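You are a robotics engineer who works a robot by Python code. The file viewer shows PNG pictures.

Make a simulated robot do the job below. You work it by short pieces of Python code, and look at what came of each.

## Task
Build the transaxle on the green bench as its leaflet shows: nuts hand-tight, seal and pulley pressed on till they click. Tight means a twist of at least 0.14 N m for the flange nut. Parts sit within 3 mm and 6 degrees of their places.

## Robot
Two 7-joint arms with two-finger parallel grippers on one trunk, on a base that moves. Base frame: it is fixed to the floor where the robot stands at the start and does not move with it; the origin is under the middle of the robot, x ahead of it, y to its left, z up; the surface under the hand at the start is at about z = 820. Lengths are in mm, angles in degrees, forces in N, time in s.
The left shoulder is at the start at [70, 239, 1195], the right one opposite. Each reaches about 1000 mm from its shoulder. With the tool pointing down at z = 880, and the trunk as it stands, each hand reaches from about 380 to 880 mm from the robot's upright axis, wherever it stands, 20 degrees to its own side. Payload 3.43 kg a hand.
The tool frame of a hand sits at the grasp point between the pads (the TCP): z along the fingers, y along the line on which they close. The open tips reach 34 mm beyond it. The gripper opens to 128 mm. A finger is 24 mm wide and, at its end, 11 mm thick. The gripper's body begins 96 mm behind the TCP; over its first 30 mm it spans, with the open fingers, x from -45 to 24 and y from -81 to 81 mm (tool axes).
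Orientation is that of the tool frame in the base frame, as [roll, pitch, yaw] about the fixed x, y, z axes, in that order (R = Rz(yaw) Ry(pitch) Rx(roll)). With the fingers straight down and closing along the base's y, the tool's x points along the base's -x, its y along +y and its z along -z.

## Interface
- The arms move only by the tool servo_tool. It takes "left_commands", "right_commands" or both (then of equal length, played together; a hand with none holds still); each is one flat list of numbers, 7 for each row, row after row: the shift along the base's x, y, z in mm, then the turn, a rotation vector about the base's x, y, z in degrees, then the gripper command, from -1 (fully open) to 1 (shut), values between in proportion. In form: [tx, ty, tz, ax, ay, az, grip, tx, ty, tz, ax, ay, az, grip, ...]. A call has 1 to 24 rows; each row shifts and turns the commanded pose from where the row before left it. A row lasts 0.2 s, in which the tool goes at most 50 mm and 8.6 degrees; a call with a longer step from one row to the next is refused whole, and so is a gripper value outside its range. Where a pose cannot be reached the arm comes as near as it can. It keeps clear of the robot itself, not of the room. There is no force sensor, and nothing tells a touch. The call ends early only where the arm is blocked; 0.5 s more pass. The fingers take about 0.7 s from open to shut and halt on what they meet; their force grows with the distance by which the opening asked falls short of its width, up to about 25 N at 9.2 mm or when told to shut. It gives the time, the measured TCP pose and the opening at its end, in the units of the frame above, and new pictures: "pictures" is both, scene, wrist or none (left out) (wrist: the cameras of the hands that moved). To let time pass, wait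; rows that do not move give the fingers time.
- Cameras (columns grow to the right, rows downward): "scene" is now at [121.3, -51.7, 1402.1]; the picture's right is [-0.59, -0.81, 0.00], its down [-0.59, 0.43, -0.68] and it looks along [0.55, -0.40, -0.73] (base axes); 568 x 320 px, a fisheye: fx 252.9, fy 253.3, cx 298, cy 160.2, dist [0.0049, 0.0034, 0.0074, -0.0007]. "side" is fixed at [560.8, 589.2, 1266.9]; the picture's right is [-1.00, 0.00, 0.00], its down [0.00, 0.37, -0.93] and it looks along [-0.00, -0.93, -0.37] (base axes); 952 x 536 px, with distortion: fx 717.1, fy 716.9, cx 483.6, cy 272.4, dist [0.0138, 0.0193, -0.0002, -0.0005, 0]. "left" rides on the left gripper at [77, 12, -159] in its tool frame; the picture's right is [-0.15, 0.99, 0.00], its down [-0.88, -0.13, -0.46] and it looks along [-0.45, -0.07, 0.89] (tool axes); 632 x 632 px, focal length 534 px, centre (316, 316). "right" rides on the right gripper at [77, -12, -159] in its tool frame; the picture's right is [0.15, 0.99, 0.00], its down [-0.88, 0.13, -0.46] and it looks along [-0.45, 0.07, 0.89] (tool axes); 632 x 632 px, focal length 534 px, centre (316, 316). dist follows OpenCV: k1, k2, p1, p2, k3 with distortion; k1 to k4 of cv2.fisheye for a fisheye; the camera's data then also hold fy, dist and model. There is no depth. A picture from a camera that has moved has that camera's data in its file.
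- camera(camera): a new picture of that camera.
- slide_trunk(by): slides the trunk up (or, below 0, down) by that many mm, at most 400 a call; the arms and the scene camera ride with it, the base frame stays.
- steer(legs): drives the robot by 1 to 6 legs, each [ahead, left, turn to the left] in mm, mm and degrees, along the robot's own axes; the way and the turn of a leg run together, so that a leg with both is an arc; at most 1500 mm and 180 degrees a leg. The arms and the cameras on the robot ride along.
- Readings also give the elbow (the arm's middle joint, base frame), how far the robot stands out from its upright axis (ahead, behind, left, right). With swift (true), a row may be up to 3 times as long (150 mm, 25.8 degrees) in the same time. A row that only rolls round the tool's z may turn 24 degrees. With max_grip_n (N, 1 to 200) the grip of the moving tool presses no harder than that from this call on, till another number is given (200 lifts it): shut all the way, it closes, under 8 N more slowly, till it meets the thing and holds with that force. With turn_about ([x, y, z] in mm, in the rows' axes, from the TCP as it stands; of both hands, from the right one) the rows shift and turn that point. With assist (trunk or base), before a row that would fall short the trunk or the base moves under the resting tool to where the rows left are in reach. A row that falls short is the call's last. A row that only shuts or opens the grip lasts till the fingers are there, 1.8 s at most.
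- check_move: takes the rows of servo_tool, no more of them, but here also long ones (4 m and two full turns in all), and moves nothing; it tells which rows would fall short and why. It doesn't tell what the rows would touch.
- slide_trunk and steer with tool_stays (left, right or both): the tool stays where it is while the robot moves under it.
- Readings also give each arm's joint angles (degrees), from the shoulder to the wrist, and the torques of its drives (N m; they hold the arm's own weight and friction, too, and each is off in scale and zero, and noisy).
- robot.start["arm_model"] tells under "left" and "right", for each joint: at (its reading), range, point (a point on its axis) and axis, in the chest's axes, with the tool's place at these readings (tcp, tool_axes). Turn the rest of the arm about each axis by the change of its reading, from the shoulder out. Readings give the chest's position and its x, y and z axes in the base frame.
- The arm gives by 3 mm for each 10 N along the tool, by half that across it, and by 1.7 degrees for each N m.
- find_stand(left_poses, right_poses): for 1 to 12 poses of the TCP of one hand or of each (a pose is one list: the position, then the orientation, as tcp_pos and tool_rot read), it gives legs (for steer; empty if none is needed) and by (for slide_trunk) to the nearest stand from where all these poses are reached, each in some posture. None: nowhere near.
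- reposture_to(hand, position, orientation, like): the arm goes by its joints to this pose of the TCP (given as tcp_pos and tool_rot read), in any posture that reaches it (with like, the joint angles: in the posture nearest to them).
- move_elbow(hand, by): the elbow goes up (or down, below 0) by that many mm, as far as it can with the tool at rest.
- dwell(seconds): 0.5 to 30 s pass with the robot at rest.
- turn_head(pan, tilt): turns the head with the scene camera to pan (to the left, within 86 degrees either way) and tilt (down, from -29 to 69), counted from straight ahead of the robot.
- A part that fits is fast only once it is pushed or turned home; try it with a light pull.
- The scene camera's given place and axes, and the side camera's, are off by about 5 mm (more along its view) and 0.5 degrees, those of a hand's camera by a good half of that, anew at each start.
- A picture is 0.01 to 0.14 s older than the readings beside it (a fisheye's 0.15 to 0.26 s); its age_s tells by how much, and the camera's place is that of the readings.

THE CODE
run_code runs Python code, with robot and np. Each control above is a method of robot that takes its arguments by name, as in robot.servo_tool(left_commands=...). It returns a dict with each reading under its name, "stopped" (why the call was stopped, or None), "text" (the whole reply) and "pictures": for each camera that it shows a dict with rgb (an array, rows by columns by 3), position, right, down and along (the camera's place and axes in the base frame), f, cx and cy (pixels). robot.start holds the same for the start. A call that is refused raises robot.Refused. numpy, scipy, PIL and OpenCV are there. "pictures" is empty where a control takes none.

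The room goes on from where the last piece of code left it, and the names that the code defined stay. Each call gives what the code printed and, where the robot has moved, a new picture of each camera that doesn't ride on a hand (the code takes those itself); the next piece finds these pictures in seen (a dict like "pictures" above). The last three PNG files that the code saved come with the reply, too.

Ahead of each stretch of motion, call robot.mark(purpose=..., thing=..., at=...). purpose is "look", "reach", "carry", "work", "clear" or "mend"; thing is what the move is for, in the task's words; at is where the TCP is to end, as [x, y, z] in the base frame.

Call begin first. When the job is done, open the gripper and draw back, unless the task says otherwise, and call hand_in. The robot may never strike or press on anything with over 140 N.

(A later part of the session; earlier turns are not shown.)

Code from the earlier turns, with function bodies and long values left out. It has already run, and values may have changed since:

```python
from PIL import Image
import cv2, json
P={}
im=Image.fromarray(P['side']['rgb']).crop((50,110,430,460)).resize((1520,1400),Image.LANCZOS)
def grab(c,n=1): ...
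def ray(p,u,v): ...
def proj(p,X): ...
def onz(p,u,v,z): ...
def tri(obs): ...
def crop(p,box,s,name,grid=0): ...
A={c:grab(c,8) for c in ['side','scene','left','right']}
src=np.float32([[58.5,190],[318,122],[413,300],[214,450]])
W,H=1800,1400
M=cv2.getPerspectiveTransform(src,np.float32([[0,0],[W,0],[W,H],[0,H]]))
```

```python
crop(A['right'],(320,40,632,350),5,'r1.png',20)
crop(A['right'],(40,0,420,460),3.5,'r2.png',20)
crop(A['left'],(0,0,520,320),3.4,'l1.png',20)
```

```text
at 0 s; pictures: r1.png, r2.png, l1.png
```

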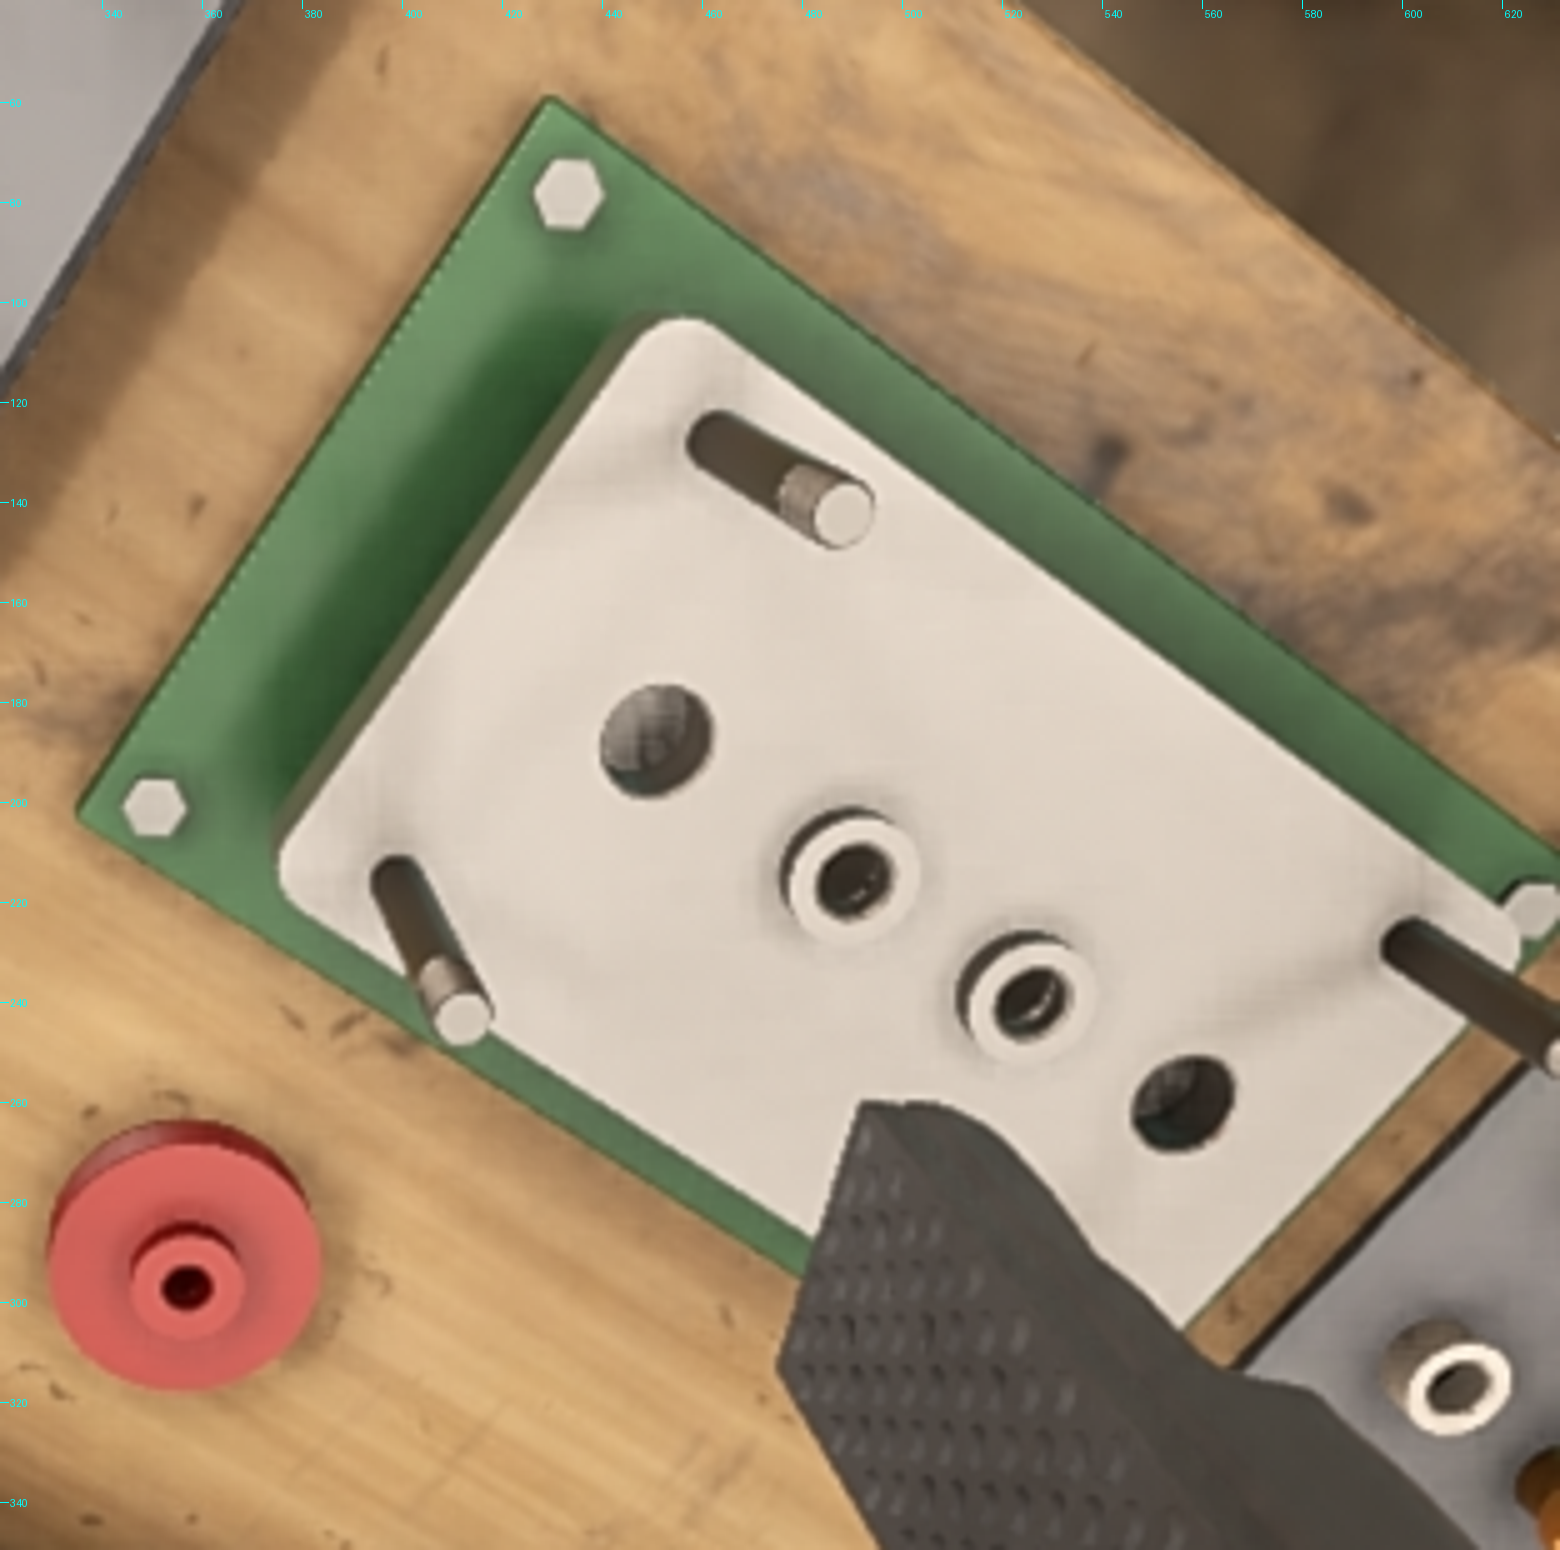

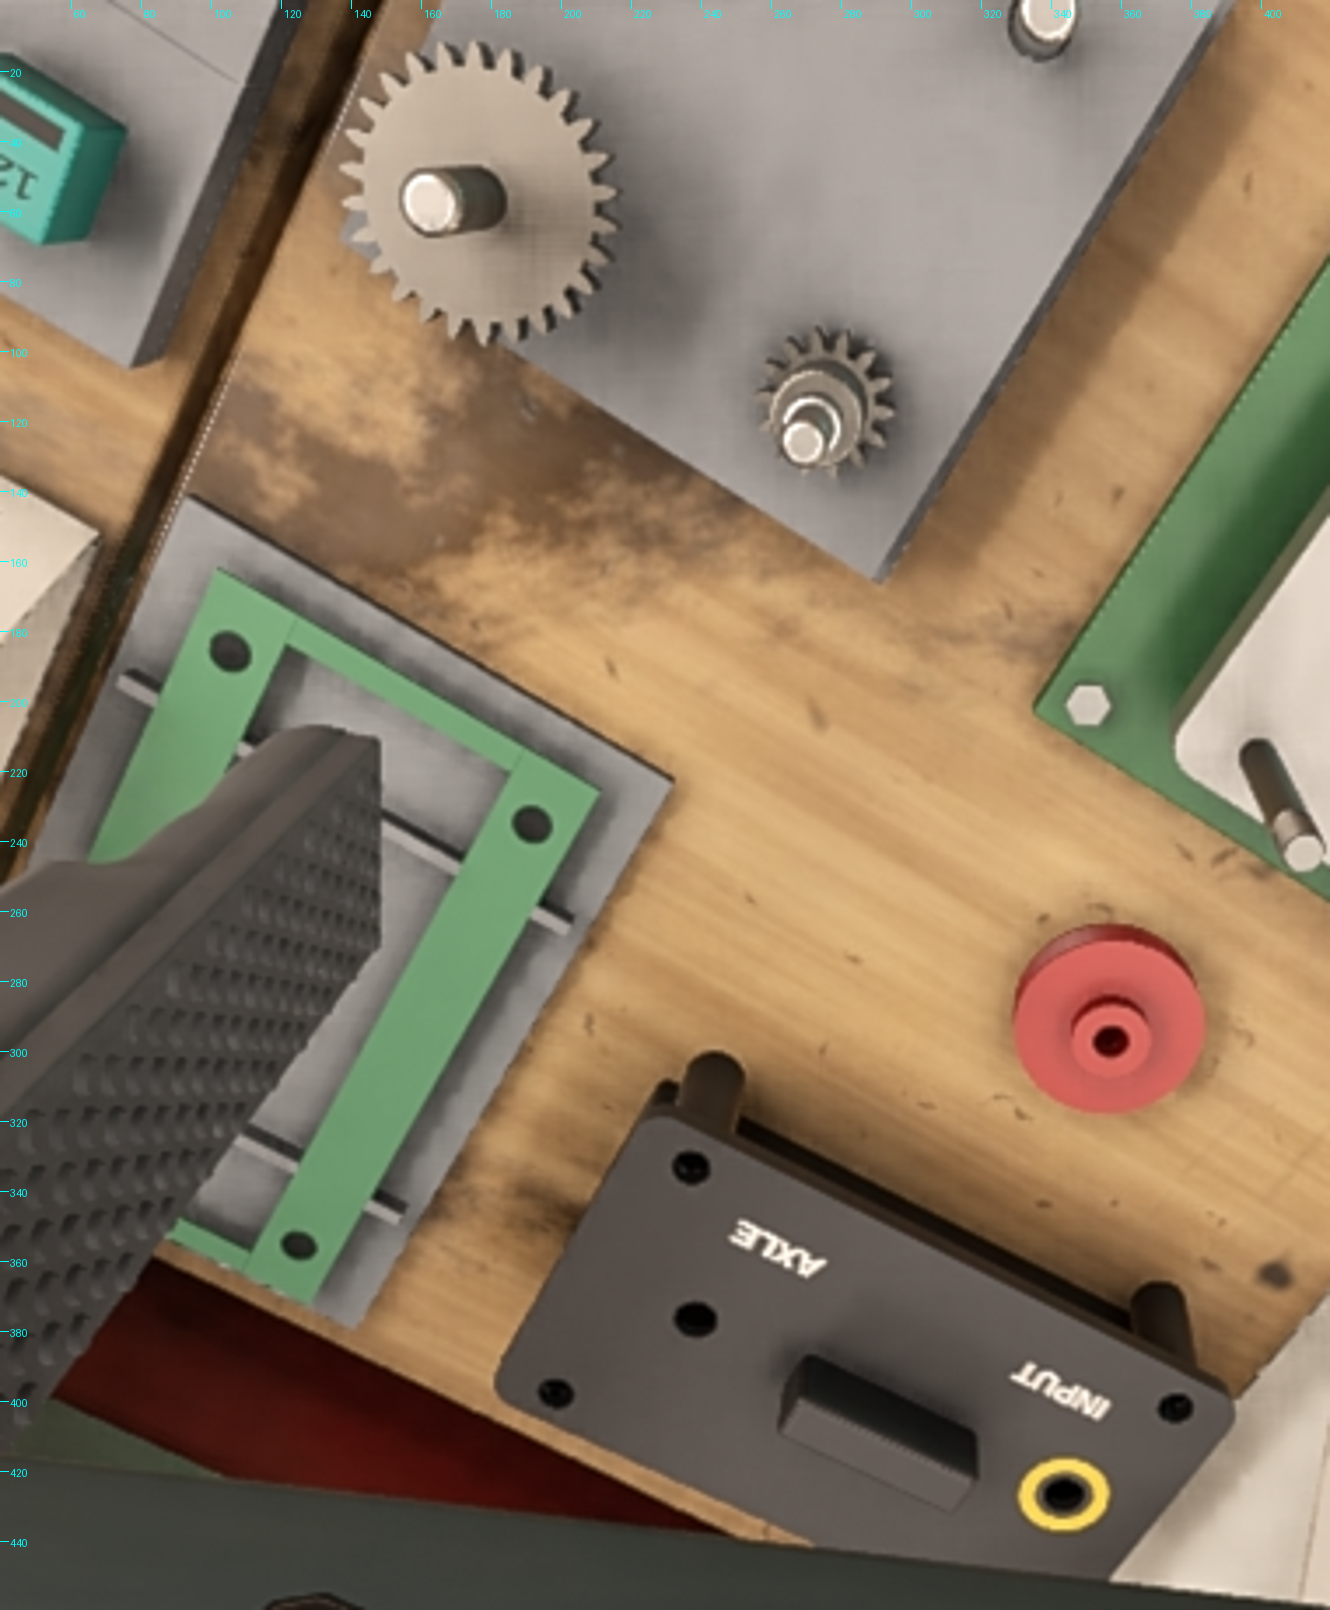

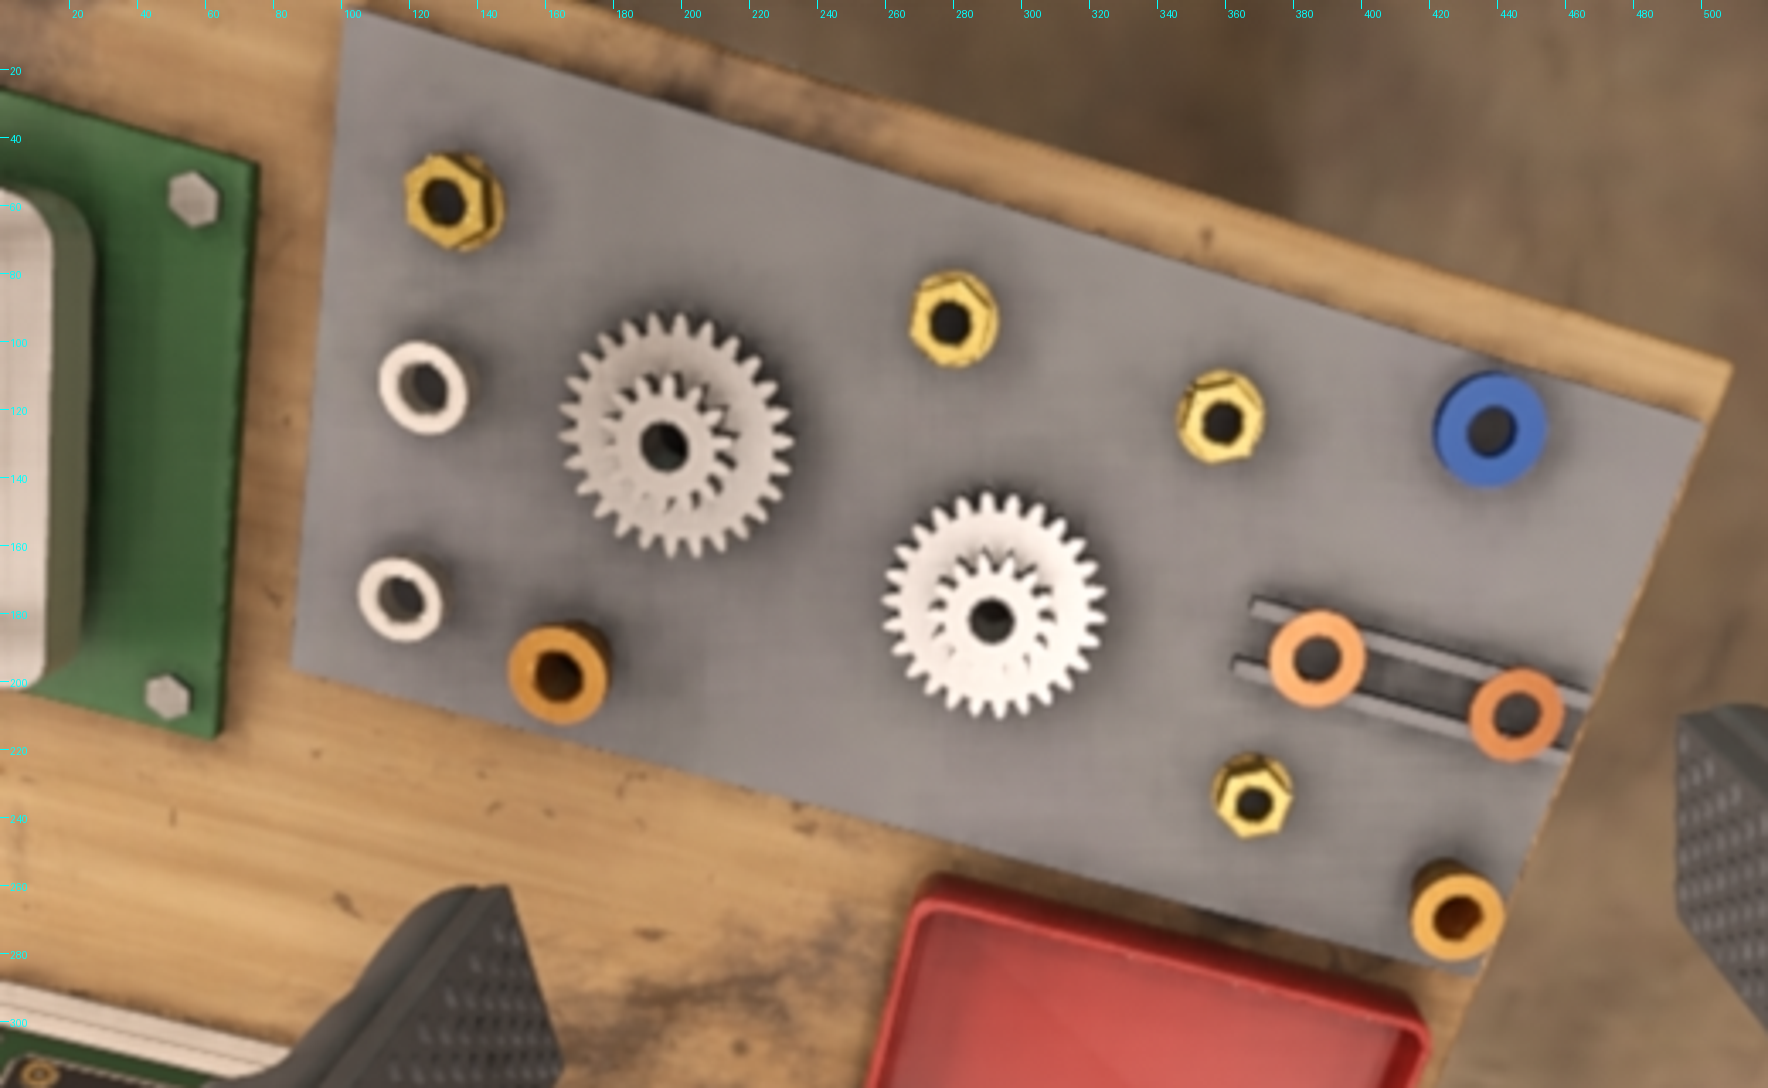

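```python
from scipy.optimize import least_squares
from scipy.spatial.transform import Rotation as Rot
np.set_printoptions(precision=2,suppress=True,linewidth=160)
def cv_(x0,y0,s): return lambda X,Y:(X/s+x0-.5,Y/s+y0-.5)
sd=cv_(290,140,3.5); sc=cv_(150,40,4.5); r1=cv_(320,40,5); r2=cv_(40,0,3.5); l1=cv_(0,0,3.4)
O={
'boltFL':dict(side=sd(863,690),scene=sc(617,660),left=l1(192,199),right=r1(1533,909)),
'boltBL':dict(side=sd(579,635),scene=sc(587,526),left=l1(166,697)),
'boltFR':dict(side=sd(1032,487),scene=sc(952,602),right=r1(569,194)),
'studFR':dict(side=sd(981,289),scene=sc(919,485),right=r1(843,514)),
'studBR':dict(side=sd(798,265),scene=sc(870,395),right=r1(463,1019)),
'studFL':dict(side=sd(858,403),scene=sc(667,524)),
'studBL':dict(side=sd(655,371),scene=sc(638,430)),
'H1':dict(side=sd(764,545),right=r1(1183,1103)),
'B2':dict(side=sd(800,494),right=r1(1032,1002),scene=sc(731,530)),
'B3':dict(side=sd(833,462),right=r1(855,882),scene=sc(791,521)),
'H4':dict(right=r1(656,741),scene=sc(848,518)),
'pulley':dict(side=sd(598,445),right=r1(187,1287),scene=sc(790,415)),
'spB':dict(side=sd(616,700),left=l1(400,599),right=r1(1458,1388),scene=sc(512,575)),
'spF':dict(side=sd(743,725),left=l1(423,387),scene=sc(521,636)),
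'bushR':dict(side=sd(551,719),left=l1(558,676),scene=sc(445,571)),
'bushL':dict(side=sd(163,1085),left=l1(1458,916),scene=sc(106,622)),
'gearR':dict(side=sd(689,770),left=l1(664,446),scene=sc(427,648)),
'gearL':dict(side=sd(530,875),left=l1(991,621),scene=sc(298,644)),
'nut1':dict(side=sd(849,747),left=l1(443,201),scene=sc(532,690)),
'nut2':dict(side=sd(741,909),left=l1(950,323),scene=sc(344,727)),
'nut3':dict(side=sd(639,1019),left=l1(1222,423),scene=sc(239,737)),
'nut4':dict(side=sd(317,1015),left=l1(1254,804),scene=sc(192,636)),
'wash1':dict(side=sd(429,1063),left=l1(1318,658),scene=sc(183,686)),
'wash2':dict(side=sd(330,1172),left=l1(1517,715),scene=sc(107,697)),
'seal':dict(side=sd(593,1162),left=l1(1492,430),scene=sc(145,772)),
'inshaft':dict(side=sd(919,219),right=r2(803,442),scene=sc(1051,398)),
'axle':dict(side=sd(970,173),right=r2(428,202),scene=sc(1145,384)),
'pinA':dict(side=sd(1093,291),right=r2(1047,10),scene=sc(1098,515)),
'pinB':dict(side=sd(1134,247),scene=sc(1194,496)),
'covFR':dict(side=sd(527,305),right=r2(691,1167),scene=sc(856,306)),
'covFL':dict(side=sd(380,405),right=r2(1176,1407),scene=sc(667,333)),
'covAx':dict(side=sd(431,309),right=r2(696,1319),scene=sc(821,283)),
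'covIn':dict(right=r2(1064,1494),scene=sc(680,301)),
'gasFL':dict(side=sd(690,346),right=r2(532,824)),
'gasFR':dict(side=sd(733,298),right=r2(230,651)),
'plFL':dict(side=sd(880,720),left=l1(254,163)),
'plBL':dict(side=sd(547,654),left=l1(214,738)),
'plFR':dict(side=sd(1059,491),right=r1(551,99)),
'matFR':dict(side=sd(961,763),scene=sc(586,738)),
'matFL':dict(side=sd(557,1335),left=l1(1704,422),scene=sc(75,809)),
'matBL':dict(side=sd(59,1182),left=l1(1479,975)),
}
def adj(p,d):
    q=dict(p); R=Rot.from_rotvec(np.radians(d[3:])).as_matrix()
    q['position']=p['position']+d[:3]
    for k in('right','down','along'): q[k]=R@p[k]
    return q
cams=['side','scene','left','right']; names=list(O)
X0=np.array([tri([(A[c],*uv) for c,uv in O[n].items()])[0] for n in names])
sig={'side':(5,.5),'scene':(5,.5),'left':(2.5,.3),'right':(2.5,.3)}
def res(x):
    r=[];C={}
    for i,c in enumerate(cams):
        d=x[6*i:6*i+6];C[c]=adj(A[c],d); r+=list(d[:3]/sig[c][0])+list(d[3:]/sig[c][1])
    X=x[24:].reshape(-1,3)
    for n,Xn in zip(names,X):
        for c,uv in O[n].items(): r+=list((proj(C[c],Xn)[0]-uv)/0.5)
    return np.array(r)
s=least_squares(res,np.r_[np.zeros(24),X0.ravel()],loss='soft_l1')
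print(s.x[:24].reshape(4,6),np.std(s.fun[24:])*.5)
C0={c:adj(A[c],s.x[6*i:6*i+6]) for i,c in enumerate(cams)}
PT=dict(zip(names,s.x[24:].reshape(-1,3)))
for n in names: print(n,PT[n],[round(float(np.linalg.norm(proj(C0[c],PT[n])[0]-uv)),1) for c,uv in O[n].items()])
```

```text
[[-5.85  0.21  2.87 -0.2  -0.11 -0.03]
 [-2.39  6.11 13.35 -0.13  0.55 -0.01]
 [ 0.99 -1.88 -0.93 -0.12  0.01 -0.11]
 [ 0.59  0.49 -0.99  0.02 -0.21 -0.01]] 0.3937001724153154
boltFL [ 483.62 -278.35  832.42] [0.1, 0.5, 0.1, 0.2]
boltBL [ 595.01 -328.25  832.17] [0.1, 0.2, 0.0]
boltFR [ 390.97 -486.79  832.17] [0.2, 0.6, 0.1]
studFR [ 421.82 -461.09  935.91] [0.1, 0.4, 0.0]
studBR [ 500.67 -496.01  936.23] [0.2, 0.4, 0.1]
studFL [ 485.43 -317.04  935.8 ] [0.2, 0.4]
studBL [ 563.76 -351.4   936.81] [0.2, 1.1]
H1 [ 520.22 -346.25  863.92] [0.1, 0.1]
B2 [ 503.84 -382.91  871.3 ] [0.1, 0.0, 0.2]
B3 [ 487.67 -419.83  871.13] [0.2, 0.1, 0.4]
H4 [ 470.3  -458.26  865.86] [0.0, 0.1]
pulley [ 592.77 -514.41  842.49] [0.1, 0.1, 0.2]
spB [ 578.46 -256.89  839.26] [0.1, 0.1, 0.0, 0.6]
spF [ 530.9  -235.46  839.74] [0.2, 0.2, 0.4]
bushR [ 600.79 -219.2   850.68] [0.1, 0.1, 0.0]
bushL [698.97   0.2  850.21] [0.2, 0.2, 0.3]
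gearR [ 551.12 -179.06  851.52] [0.2, 0.1, 0.4]
gearL [ 602.8  -109.66  851.53] [0.2, 0.2, 0.3]
nut1 [ 492.86 -218.79  839.19] [0.2, 0.1, 0.3]
nut2 [ 535.24 -108.39  839.56] [0.2, 0.1, 0.1]
nut3 [567.   -47.55 839.12] [0.0, 0.0, 0.1]
nut4 [663.45 -49.87 839.26] [0.1, 0.1, 0.4]
wash1 [628.05 -29.4  836.44] [0.1, 0.1, 0.1]
wash2 [650.61  20.67 836.23] [0.0, 0.0, 0.1]
seal [578.68  17.25 836.67] [0.1, 0.1, 0.1]
inshaft [ 435.03 -611.83  924.5 ] [0.1, 0.0, 0.3]
axle [ 402.39 -685.6   927.96] [0.2, 0.1, 0.3]
pinA [ 352.9  -575.41  898.46] [0.1, 0.0, 0.2]
pinB [ 320.51 -650.7   898.3 ] [0.1, 0.2]
covFR [ 631.36 -624.56  876.13] [0.0, 0.1, 2.0]
covFL [ 690.11 -479.48  875.63] [0.1, 0.1, 2.8]
covAx [ 679.78 -619.27  876.  ] [0.2, 0.1, 0.1]
covIn [ 725.97 -506.18  875.62] [0.0, 0.1]
gasFL [ 555.23 -678.67  835.91] [3.7, 0.3]
gasFR [ 520.47 -757.23  836.59] [1.7, 0.3]
plFL [ 478.28 -263.74  826.89] [0.1, 0.0]
plBL [ 608.43 -322.67  826.61] [0.4, 0.2]
plFR [ 377.54 -492.27  827.57] [0.0, 0.0]
matFR [ 450.76 -231.39  825.88] [0.1, 0.1]
matFL [586.48  71.85 824.58] [0.1, 0.1, 0.7]
matBL [728.55   9.33 824.78] [0.3, 0.3]
at 0 s; pictures: none, as the robot has not moved
```

```python
from PIL import ImageDraw
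cen=np.mean([PT[k] for k in('studFL','studFR','studBL','studBR')],0)
du=(PT['studFR']-PT['studFL']+PT['studBR']-PT['studBL'])[:2]; du/=np.linalg.norm(du)
U=np.r_[du,0];V=np.array([-du[1],du[0],0]);O0=np.r_[cen[:2],0]
print(O0,U,V,np.degrees(np.arctan2(V[1],V[0])))
def toB(X): d=np.array(X)-O0; return np.array([d@U,d@V,d[2]])
def toW(b): return O0+U*b[0]+V*b[1]+np.array([0,0,b[2]])
for n in names: print(n,toB(PT[n]))
def ortho(p,c,half,s,name=None,grid=5,z=None):
    c=np.array(c,float); 
    if z is not None: c[2]=z
    hx,hy=(half,half) if np.isscalar(half) else half
    a=(np.arange(int(2*hx*s))+.5)/s-hx; b=hy-(np.arange(int(2*hy*s))+.5)/s
    aa,bb=np.meshgrid(a,b); X=c+aa[...,None]*U+bb[...,None]*V
    uv=proj(p,X.reshape(-1,3)).reshape(aa.shape+(2,)).astype(np.float32)
    im=Image.fromarray(cv2.remap(p['rgb'],uv[...,0],uv[...,1],cv2.INTER_CUBIC))
    if grid:
        d=ImageDraw.Draw(im)
        for g in np.arange(-(hx//grid)*grid,hx,grid):
            for h in np.arange(-(hy//grid)*grid,hy,grid):
                x,y=(g+hx)*s,(hy-h)*s; k=4 if g==0 and h==0 else 1
                d.line([(x-k,y),(x+k,y)],fill=(0,255,255));d.line([(x,y-k),(x,y+k)],fill=(0,255,255))
    if name: im.save(name)
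    return im
def sheet(ims,name,cols=3):
    w=max(i.width for i in ims);h=max(i.height for i in ims);rows=-(-len(ims)//cols)
    S=Image.new('RGB',(w*cols,h*rows))
    for k,i in enumerate(ims): S.paste(i,(k%cols*w,k//cols*h))
    S.save(name)
def elev(p,c,half,zr,s,name=None):
    c=np.array(c,float); d=c-p['position']; d[2]=0; d/=np.linalg.norm(d); r=np.array([d[1],-d[0],0])
    a=(np.arange(int(2*half*s))+.5)/s-half; z=zr[1]-(np.arange(int((zr[1]-zr[0])*s))+.5)/s
    aa,zz=np.meshgrid(a,z); X=np.r_[c[:2],0]+aa[...,None]*r+zz[...,None]*np.array([0,0,1.])
    uv=proj(p,X.reshape(-1,3)).reshape(aa.shape+(2,)).astype(np.float32)
    im=Image.fromarray(cv2.remap(p['rgb'],uv[...,0],uv[...,1],cv2.INTER_CUBIC)); dr=ImageDraw.Draw(im)
    for h in range(int(np.ceil(zr[0]/5)*5),int(zr[1]),5):
        y=(zr[1]-h)*s
        if h%10==0: dr.text((2,y-5),str(h),fill=(0,255,255))
        for g in np.arange(-(half//5)*5,half,5):
            x=(g+half)*s;k=3 if g==0 else 1; dr.line([(x-k,y),(x+k,y)],fill=(0,255,255))
    if name: im.save(name)
    return im
sheet([ortho(C0['left'],PT['gearR'],35,8,z=837),ortho(C0['left'],PT['gearL'],35,8,z=837),ortho(C0['right'],PT['axle'],35,8,z=897),
 ortho(C0['left'],PT['gearR'],35,8),ortho(C0['left'],PT['gearL'],35,8),ortho(C0['right'],PT['inshaft'],35,8,z=868)],'a.png')
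sheet([elev(C0['side'],PT[n],22,(815,865),9) for n in['bushL','bushR','spF','spB','nut3','seal','wash2','gearL']],'b.png',4)
sheet([elev(C0['side'],PT[n],35,(820,945),6) for n in['inshaft','axle','pinA','pulley']],'c.png',4)
```

```text
[ 492.92 -406.38    0.  ] [-0.4  -0.92  0.  ] [ 0.92 -0.4   0.  ] -23.69660405966986
boltFL [-113.5   -59.97  832.42]
boltBL [-112.57   62.08  832.17]
boltFR [114.6  -61.04 832.17]
studFR [ 78.67 -43.12 935.91]
studBR [ 78.95  43.12 936.23]
studFL [-78.8  -42.76 935.8 ]
studBL [-78.82  42.76 936.81]
H1 [-66.03   0.83 863.92]
B2 [-25.89   0.56 871.3 ]
B3 [ 14.42   0.6  871.13]
H4 [ 56.59   0.13 865.86]
pulley [ 58.78 134.84 842.49]
spB [-171.27   18.25  839.26]
spF [-171.78  -33.92  839.74]
bushR [-214.75   23.55  850.68]
bushL [-455.12   25.27  850.21]
gearR [-231.55  -38.07  851.52]
gearL [-315.87  -18.64  851.53]
nut1 [-171.75  -75.45  839.19]
nut2 [-289.87  -81.01  839.56]
nut3 [-358.35  -76.38  839.12]
nut4 [-394.99   12.87  839.26]
wash1 [-399.51  -27.78  836.44]
wash2 [-454.42  -27.24  836.23]
seal [-422.38  -91.73  836.67]
inshaft [211.39  29.56 924.5 ]
axle [292.06  29.32 927.96]
pinA [211.05 -60.28 898.46]
pinB [293.01 -59.69 898.3 ]
covFR [144.15 214.45 876.13]
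covFL [-12.32 209.94 875.63]
covAx [119.84 256.66 876.  ]
covIn [ -2.28 253.5  875.62]
gasFL [224.29 166.49 835.91]
gasFR [310.2  166.23 836.59]
plFL [-124.73  -70.74  826.89]
plBL [-123.08   72.12  826.61]
plFR [125.02 -71.14 827.57]
matFR [-143.29 -108.94  825.88]
matFL [-475.51 -106.53  824.58]
matBL [-475.36   48.69  824.78]
at 0 s; pictures: a.png, b.png, c.png
```

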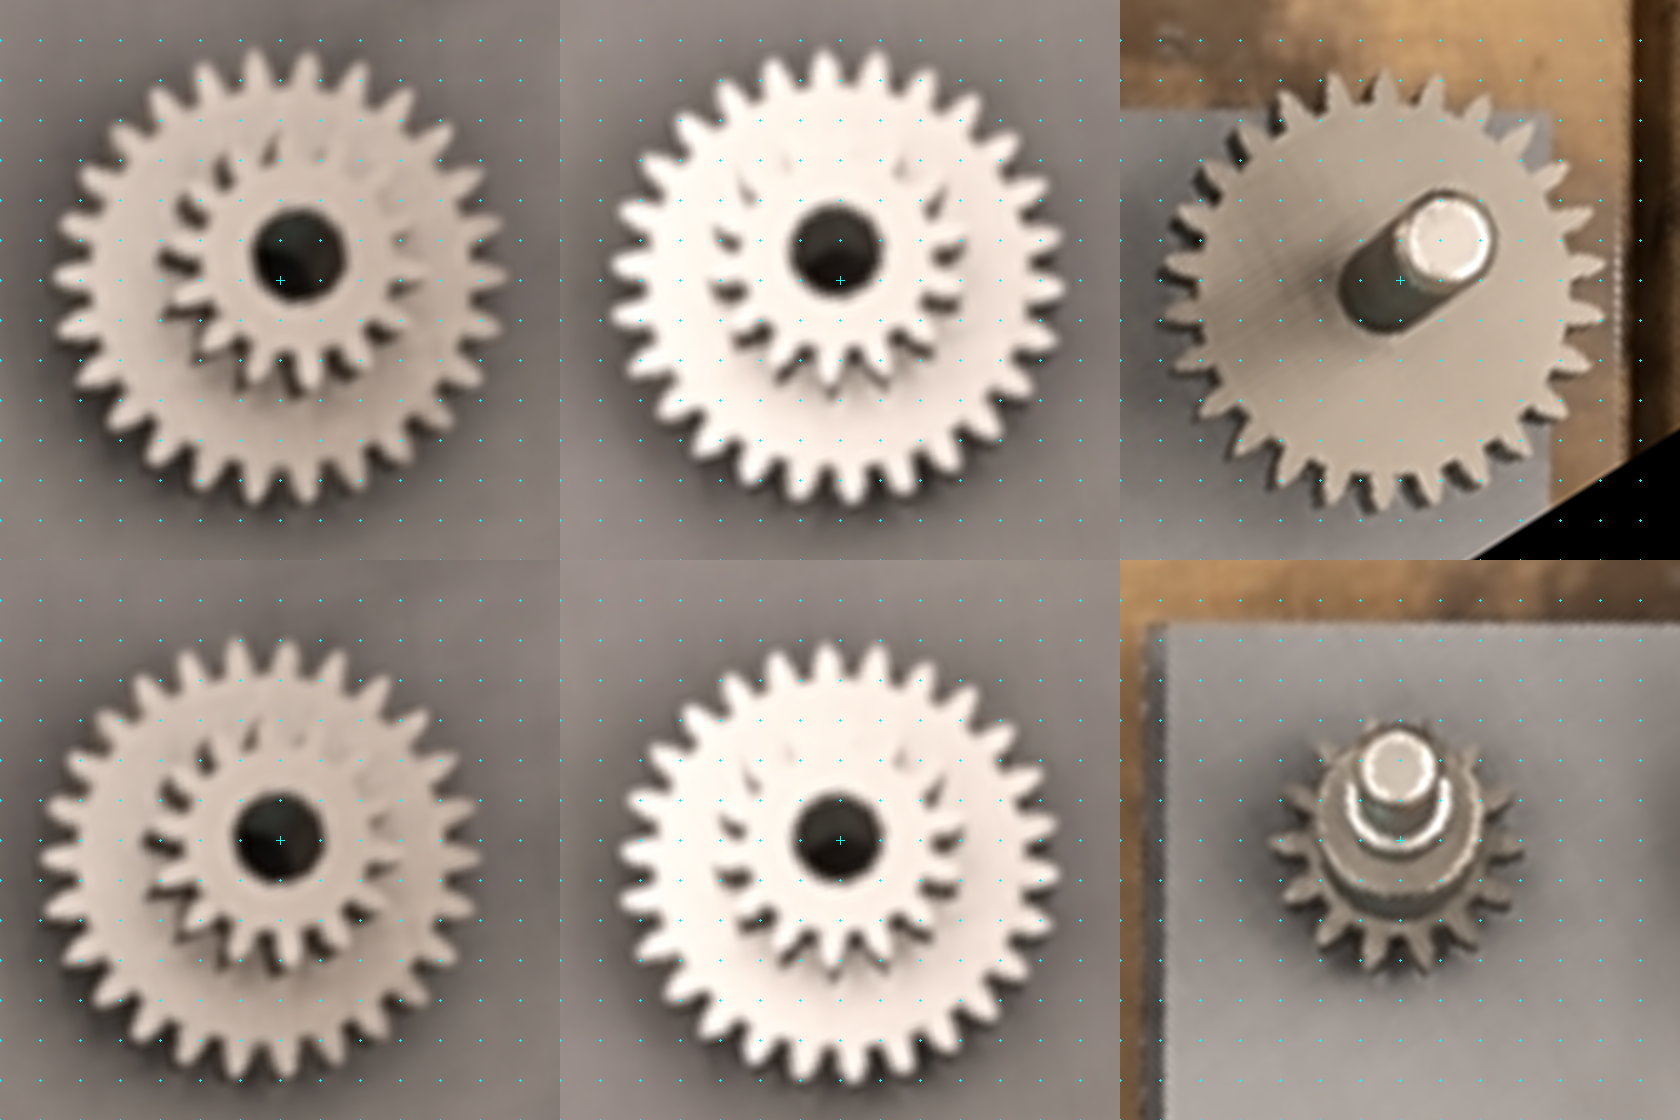

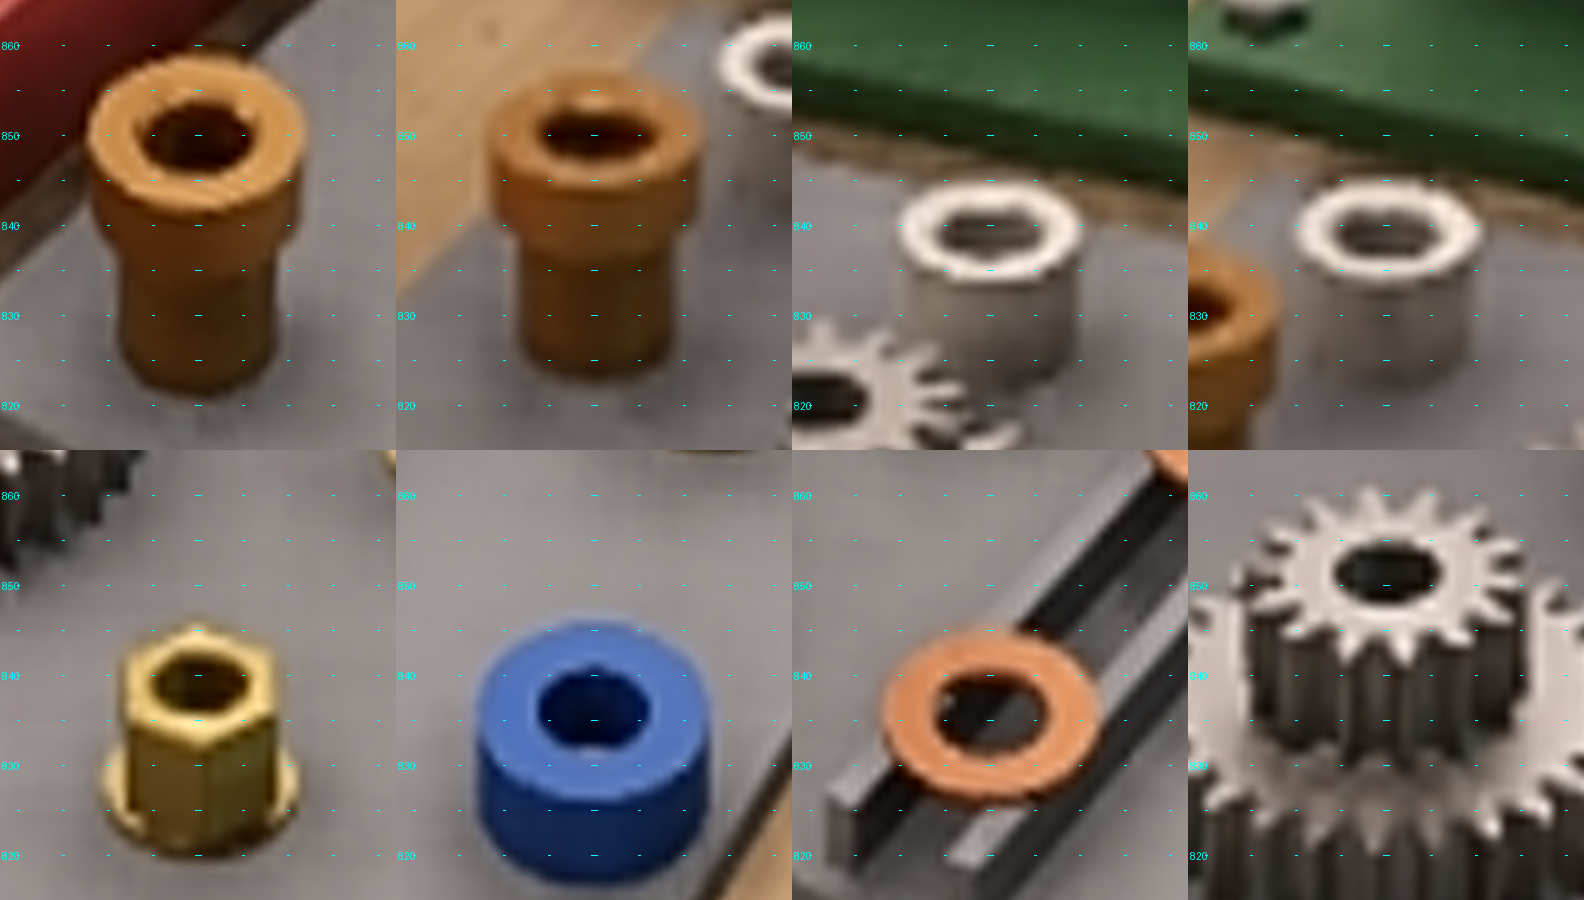

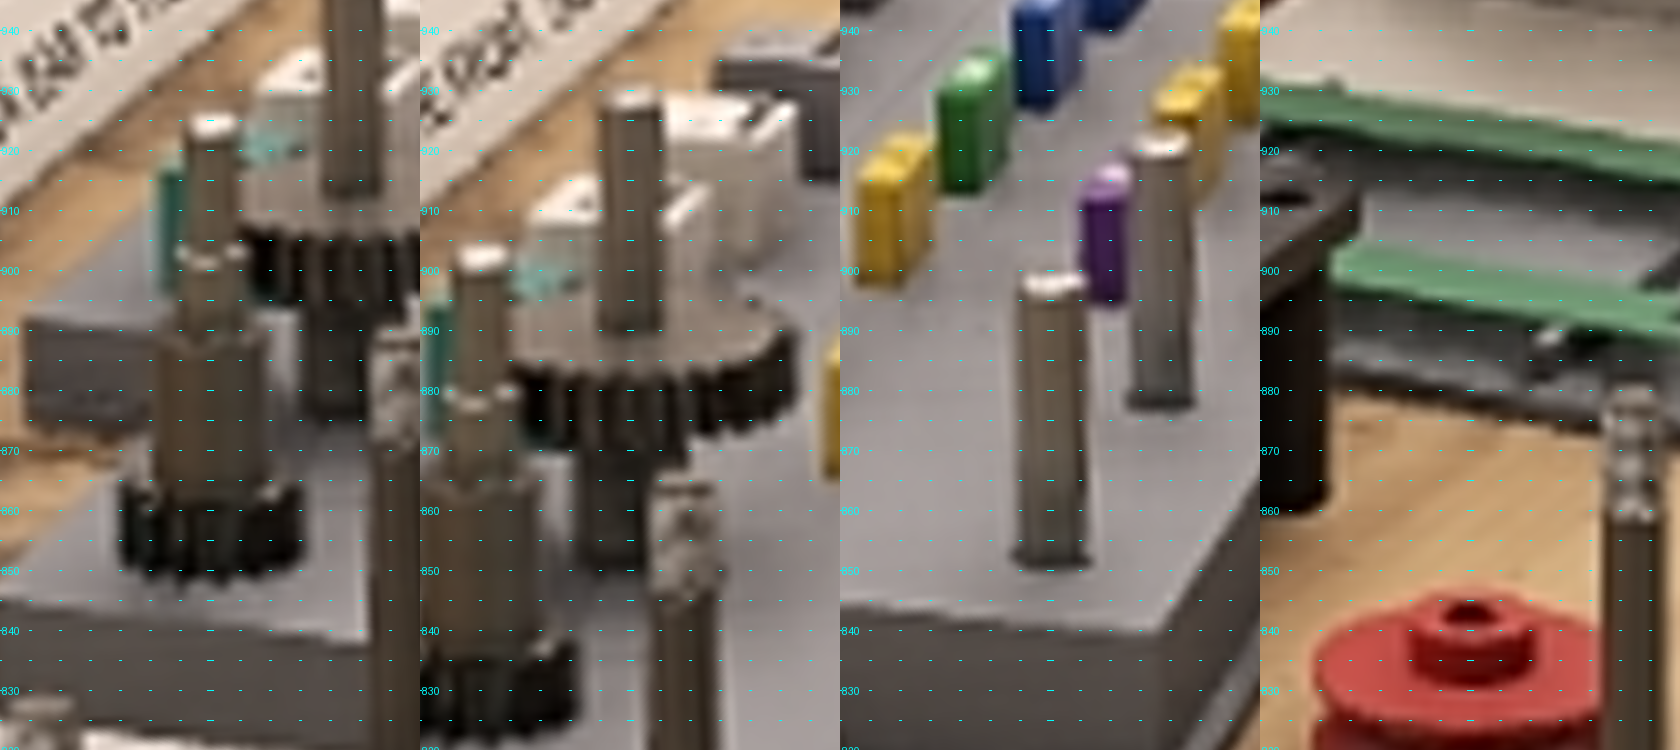

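```python
def RT(rpy): return Rot.from_euler('xyz',rpy,degrees=True).as_matrix()
r=robot.camera(camera='right'); print(r['text'])
st=robot.start
Rt=RT(st['right_tool_rot']); pt=np.array(st['right_tcp_pos'])
p=A['right']
print(Rt.T@(p['position']-pt),[Rt.T@p[k] for k in('right','down','along')])
for sy in(-1,1):
  for sx in(-1,1): print(sx,sy,proj(p,pt+Rt@np.array([12*sx,64*sy,34])))
sheet([crop(p,(90,180,190,300),7,None,10),crop(p,(450,230,550,350),7,None,10)],'a.png',2)
PSI0=np.degrees(np.arctan2(V[1],V[0]))+90
def pose(b,psi=PSI0): return list(toW(b))+[180,0,(180+psi+180)%360-180]
poses=[pose([-455,25,877]),pose([-422,-92,862]),pose([-172,-75,865]),pose([0,0,900]),pose([0,0,1050]),pose([293,-60,920]),pose([292,29,1000]),pose([66,255,915]),pose([66,255,1060]),pose([59,135,870]),pose([267,245,865],PSI0-90),pose([267,245,865],PSI0+90)]
print(robot.find_stand(right_poses=poses)['text'])
print(robot.check_move(left_commands=[100,370,0,0,0,0,-1])['text'])
```

```text
taken
[  76.02  -12.47 -159.9 ] [array([ 0.15,  0.99, -0.  ]), array([-0.88,  0.13, -0.45]), array([-0.45,  0.07,  0.89])]
-1 -1 [[152.39 271.9 ]]
1 -1 [[152.96 212.44]]
-1 1 [[470.08 314.62]]
1 1 [[487.21 259.85]]
legs: [[75.0, -150.0, 0.0]]
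by: 0.0
every row is in reach
at 0 s; pictures: scene, side, a.png
```

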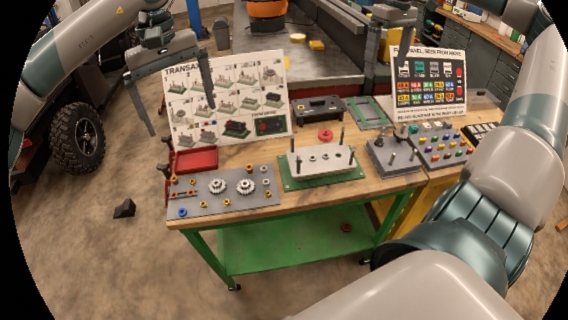

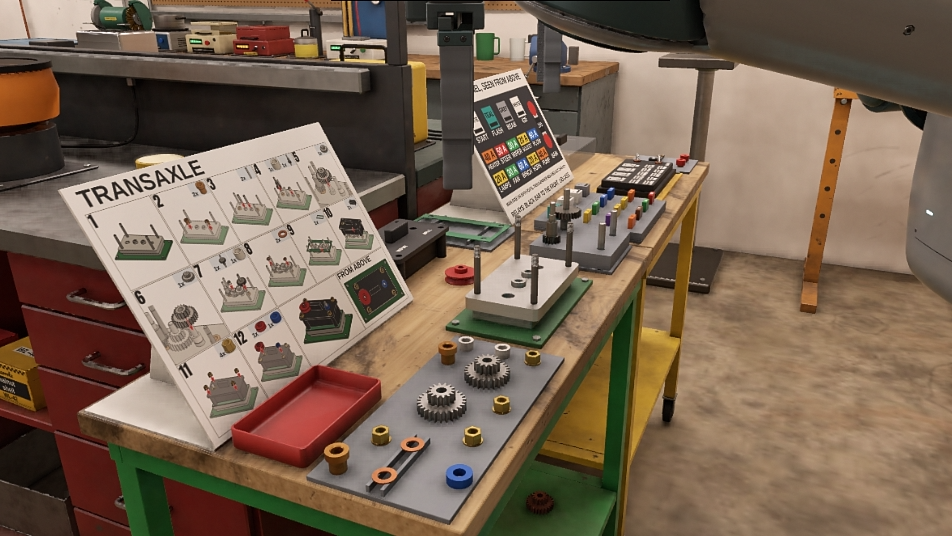

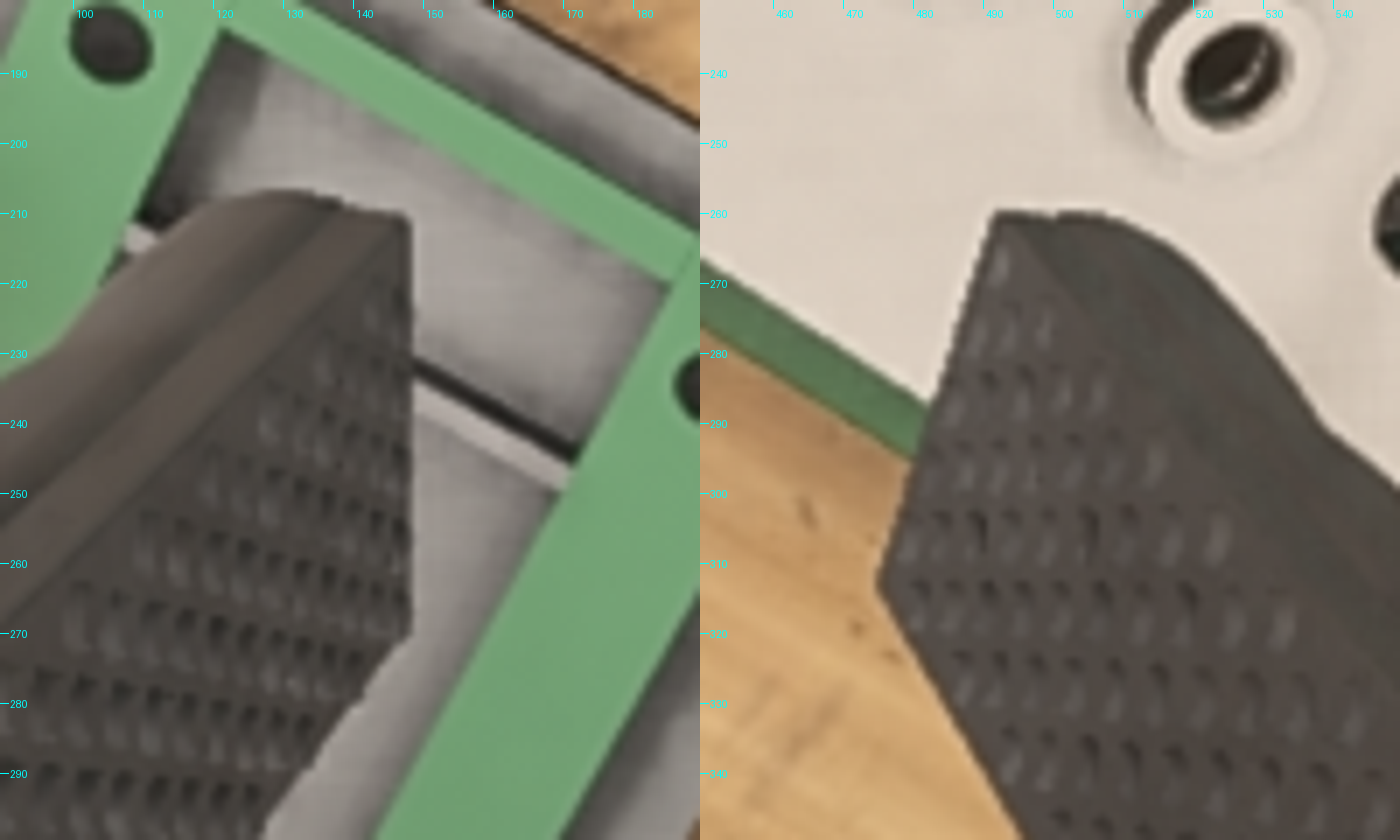

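```python
for q in poses:
    print(toB(q[:3]),q[5],robot.find_stand(right_poses=[q])['text'].replace('\n',' '))
print(toB([0,0,0]))
```

```text
[-455.   25.  877.] -113.69660405966988 legs: [[0.0, 0.0, 15.0]] by: 0.0
[-422.  -92.  862.] -113.69660405966988 legs: [] by: 100.0
[-172.  -75.  865.] -113.69660405966988 legs: [] by: 0.0
[  0.   0. 900.] -113.69660405966988 legs: [] by: 0.0
[   0.    0. 1050.] -113.69660405966988 legs: [] by: 0.0
[293. -60. 920.] -113.69660405966988 legs: [] by: 0.0
[ 292.   29. 1000.] -113.69660405966988 legs: [] by: 0.0
[ 66. 255. 915.] -113.69660405966988 legs: [[75.0, -75.0, 0.0]] by: 0.0
[  66.  255. 1060.] -113.69660405966988 legs: [[75.0, -75.0, 0.0]] by: 0.0
[ 59. 135. 870.] -113.69660405966988 legs: [] by: 0.0
[267. 245. 865.] 156.30339594033012 legs: [[150.0, -75.0, 0.0]] by: 0.0
[267. 245. 865.] -23.69660405966988 legs: [[150.0, -75.0, 0.0]] by: 0.0
[-174.02 -614.69    0.  ]
at 0 s; pictures: scene, side
```

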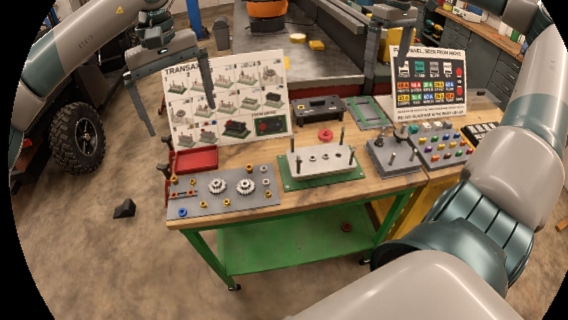

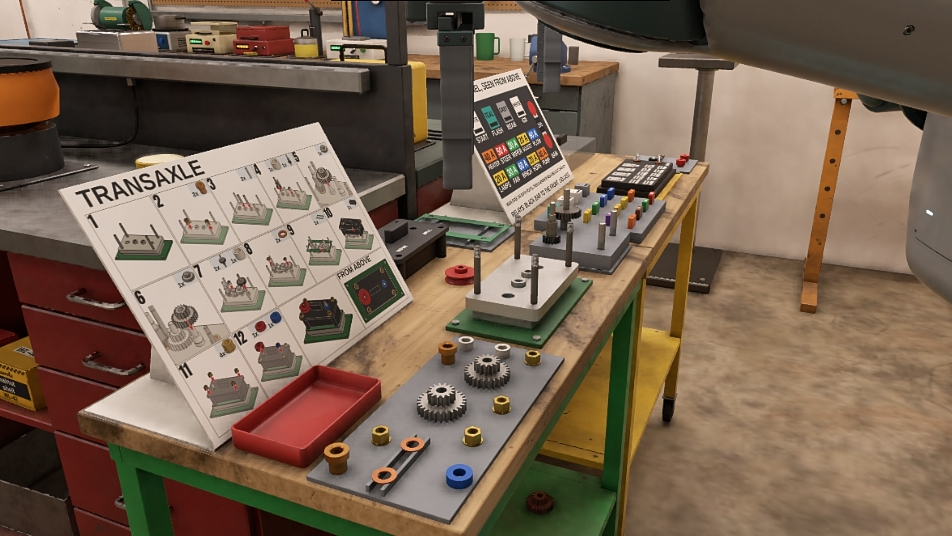

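```python
AM=robot.start['arm_model']
def fk(side,q,full=False):
    m=AM[side]; R=np.eye(3); t=np.zeros(3); pts=[];axs=[]
    for i in range(7):
        a=np.array(m['axis'][i]);a/=np.linalg.norm(a);p0=np.array(m['point'][i])
        pts.append(R@p0+t);axs.append(R@a)
        Ri=Rot.from_rotvec(a*np.radians(q[i]-m['at'][i])).as_matrix()
        t=t+R@(p0-Ri@p0);R=R@Ri
    P_=R@np.array(m['tcp'])+t; Rr=R@np.array(m['tool_axes']).T
    return (P_,Rr,np.array(pts),np.array(axs)) if full else (P_,Rr)
def ik(side,P_,Rr,q0,w=0.05):
    rg=np.array(AM[side]['range'])
    def f(q):
        p_,R_=fk(side,q); return np.r_[p_-P_,np.degrees(Rot.from_matrix(R_@Rr.T).as_rotvec())*5,w*(q-q0)*np.array([1,1,1,1,1,1,.1])]
    s=least_squares(f,np.clip(q0,rg[:,0]+3.1,rg[:,1]-3.1),bounds=(rg[:,0]+3,rg[:,1]-3),max_nfev=60)
    return s.x,np.linalg.norm(s.fun[:6])
q0=np.array(AM['right']['at'])
def test(bx,by,hd,dz=0):
    Rb=Rot.from_euler('z',hd,degrees=True).as_matrix(); c=np.array([bx,by,1194.5+dz])
    print('stand',bx,by,hd,dz,toB(c))
    for q in poses:
        x,e=ik('right',Rb.T@(np.array(q[:3])-c),Rb.T@RT(q[3:]),q0)
        print('  ',toB(q[:3]).round(),x.round(),round(e,1),(Rb@fk('right',x,True)[2][3]+c).round())
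test(0,0,0);test(110,-50,0);test(100,-40,0,-60)
```

```text
stand 0 0 0 0 [-174.02 -614.69 1194.5 ]
   [-455.   25.  877.] [-63. 144.  49. 111. 101. -40.  -1.] 220.8 [ 397. -468. 1342.]
   [-422.  -92.  862.] [-63. 144.  49. 122.  95. -40.  12.] 196.9 [ 397. -468. 1342.]
   [-172.  -75.  865.] [-63. 144.  36. 123.  90. -46.  10.] 18.3 [ 396. -472. 1337.]
   [  0.   0. 900.] [-50. 126.  22. 117.  98. -51. -20.] 0.0 [ 285. -576. 1343.]
   [   0.    0. 1050.] [-31. 126.  23. 116. 114. -67. -29.] 0.0 [ 226. -574. 1408.]
   [293. -60. 920.] [  8. 117. -46. 112. 108. -48. -65.] 0.1 [  63. -627. 1375.]
   [ 292.   29. 1000.] [ -15.   81.   32.   96.   83. -107.  -65.] 0.1 [  79. -662. 1139.]
   [ 66. 255. 915.] [-63. 144.   8.  62. 151. -53. -79.] 22.2 [ 391. -484. 1327.]
   [  66.  255. 1060.] [-60. 140.  28.  50. 135. -78. -75.] 0.1 [ 373. -498. 1344.]
   [ 59. 135. 870.] [-61. 129.  23.  87. 116. -51. -50.] 0.0 [ 325. -560. 1308.]
   [267. 245. 865.] [-63. 130.   0.  58. 154. -49.  -7.] 42.5 [ 327. -563. 1294.]
   [267. 245. 865.] [ -63.  123.   17.   62.  127.  -52. -169.] 52.0 [ 293. -592. 1278.]
stand 110 -50 0 0 [-172.44 -493.86 1194.5 ]
   [-455.   25.  877.] [-63. 144.  52. 122.  96. -41.  12.] 217.3 [ 507. -517. 1344.]
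   [-422.  -92.  862.] [-63. 144.  52. 133.  89. -40.  25.] 213.6 [ 507. -517. 1344.]
   [-172.  -75.  865.] [-63. 144.  38. 141.  76. -48.  34.] 39.3 [ 506. -522. 1337.]
   [  0.   0. 900.] [-47. 120.  22. 138.  82. -56.   2.] 0.1 [ 361. -650. 1330.]
   [   0.    0. 1050.] [-21. 121.  22. 137. 109. -68. -11.] 0.0 [ 286. -648. 1400.]
   [293. -60. 920.] [ 17. 128. -66. 130.  99. -35. -59.] 0.1 [ 120. -643. 1428.]
   [ 292.   29. 1000.] [ 20. 125. -49. 117. 113. -56. -67.] 0.1 [ 118. -651. 1416.]
   [ 66. 255. 915.] [-55. 128.  23.  88. 117. -55. -51.] 0.0 [ 417. -616. 1330.]
   [  66.  255. 1060.] [-40. 129.  23.  87. 123. -70. -54.] 0.0 [ 378. -610. 1392.]
   [ 59. 135. 870.] [-50. 120.  18. 113.  96. -51. -28.] 0.0 [ 367. -652. 1317.]
   [267. 245. 865.] [-52. 112.  14.  77. 117. -56.  15.] 0.1 [ 330. -679. 1277.]
   [267. 245. 865.] [ -52.  112.   14.   77.  116.  -56. -164.] 0.1 [ 329. -680. 1277.]
stand 100 -40 0 -60 [-177.58 -507.04 1134.5 ]
   [-455.   25.  877.] [-63. 144.  58. 119. 100. -47.   9.] 190.9 [ 496. -506. 1287.]
   [-422.  -92.  862.] [-63. 144.  59. 131.  95. -46.  22.] 183.5 [ 496. -506. 1287.]
   [-172.  -75.  865.] [-63. 144.  49. 140.  86. -58.  31.] 2.8 [ 497. -508. 1282.]
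   [  0.   0. 900.] [-35. 119.  20. 137.  94. -61.  -7.] 0.0 [ 316. -644. 1299.]
   [   0.    0. 1050.] [-14. 122.  23. 132. 118. -74. -18.] 0.0 [ 252. -632. 1361.]
   [293. -60. 920.] [ 25. 131. -62. 128. 109. -46. -67.] 0.1 [  70. -616. 1381.]
   [ 292.   29. 1000.] [ 24. 126. -44. 113. 117. -66. -70.] 0.1 [  91. -637. 1358.]
   [ 66. 255. 915.] [-49. 129.  23.  86. 120. -62. -55.] 0.0 [ 395. -603. 1294.]
   [  66.  255. 1060.] [-37. 132.  23.  80. 126. -77. -59.] 0.0 [ 367. -588. 1353.]
   [ 59. 135. 870.] [-42. 119.  18. 112. 103. -58. -33.] 0.0 [ 334. -645. 1281.]
   [267. 245. 865.] [-45. 113.  13.  75. 117. -64.  14.] 0.1 [ 312. -668. 1238.]
   [267. 245. 865.] [ -45.  113.   14.   75.  117.  -64. -166.] 0.1 [ 311. -668. 1237.]
at 0 s; pictures: none, as the robot has not moved
```

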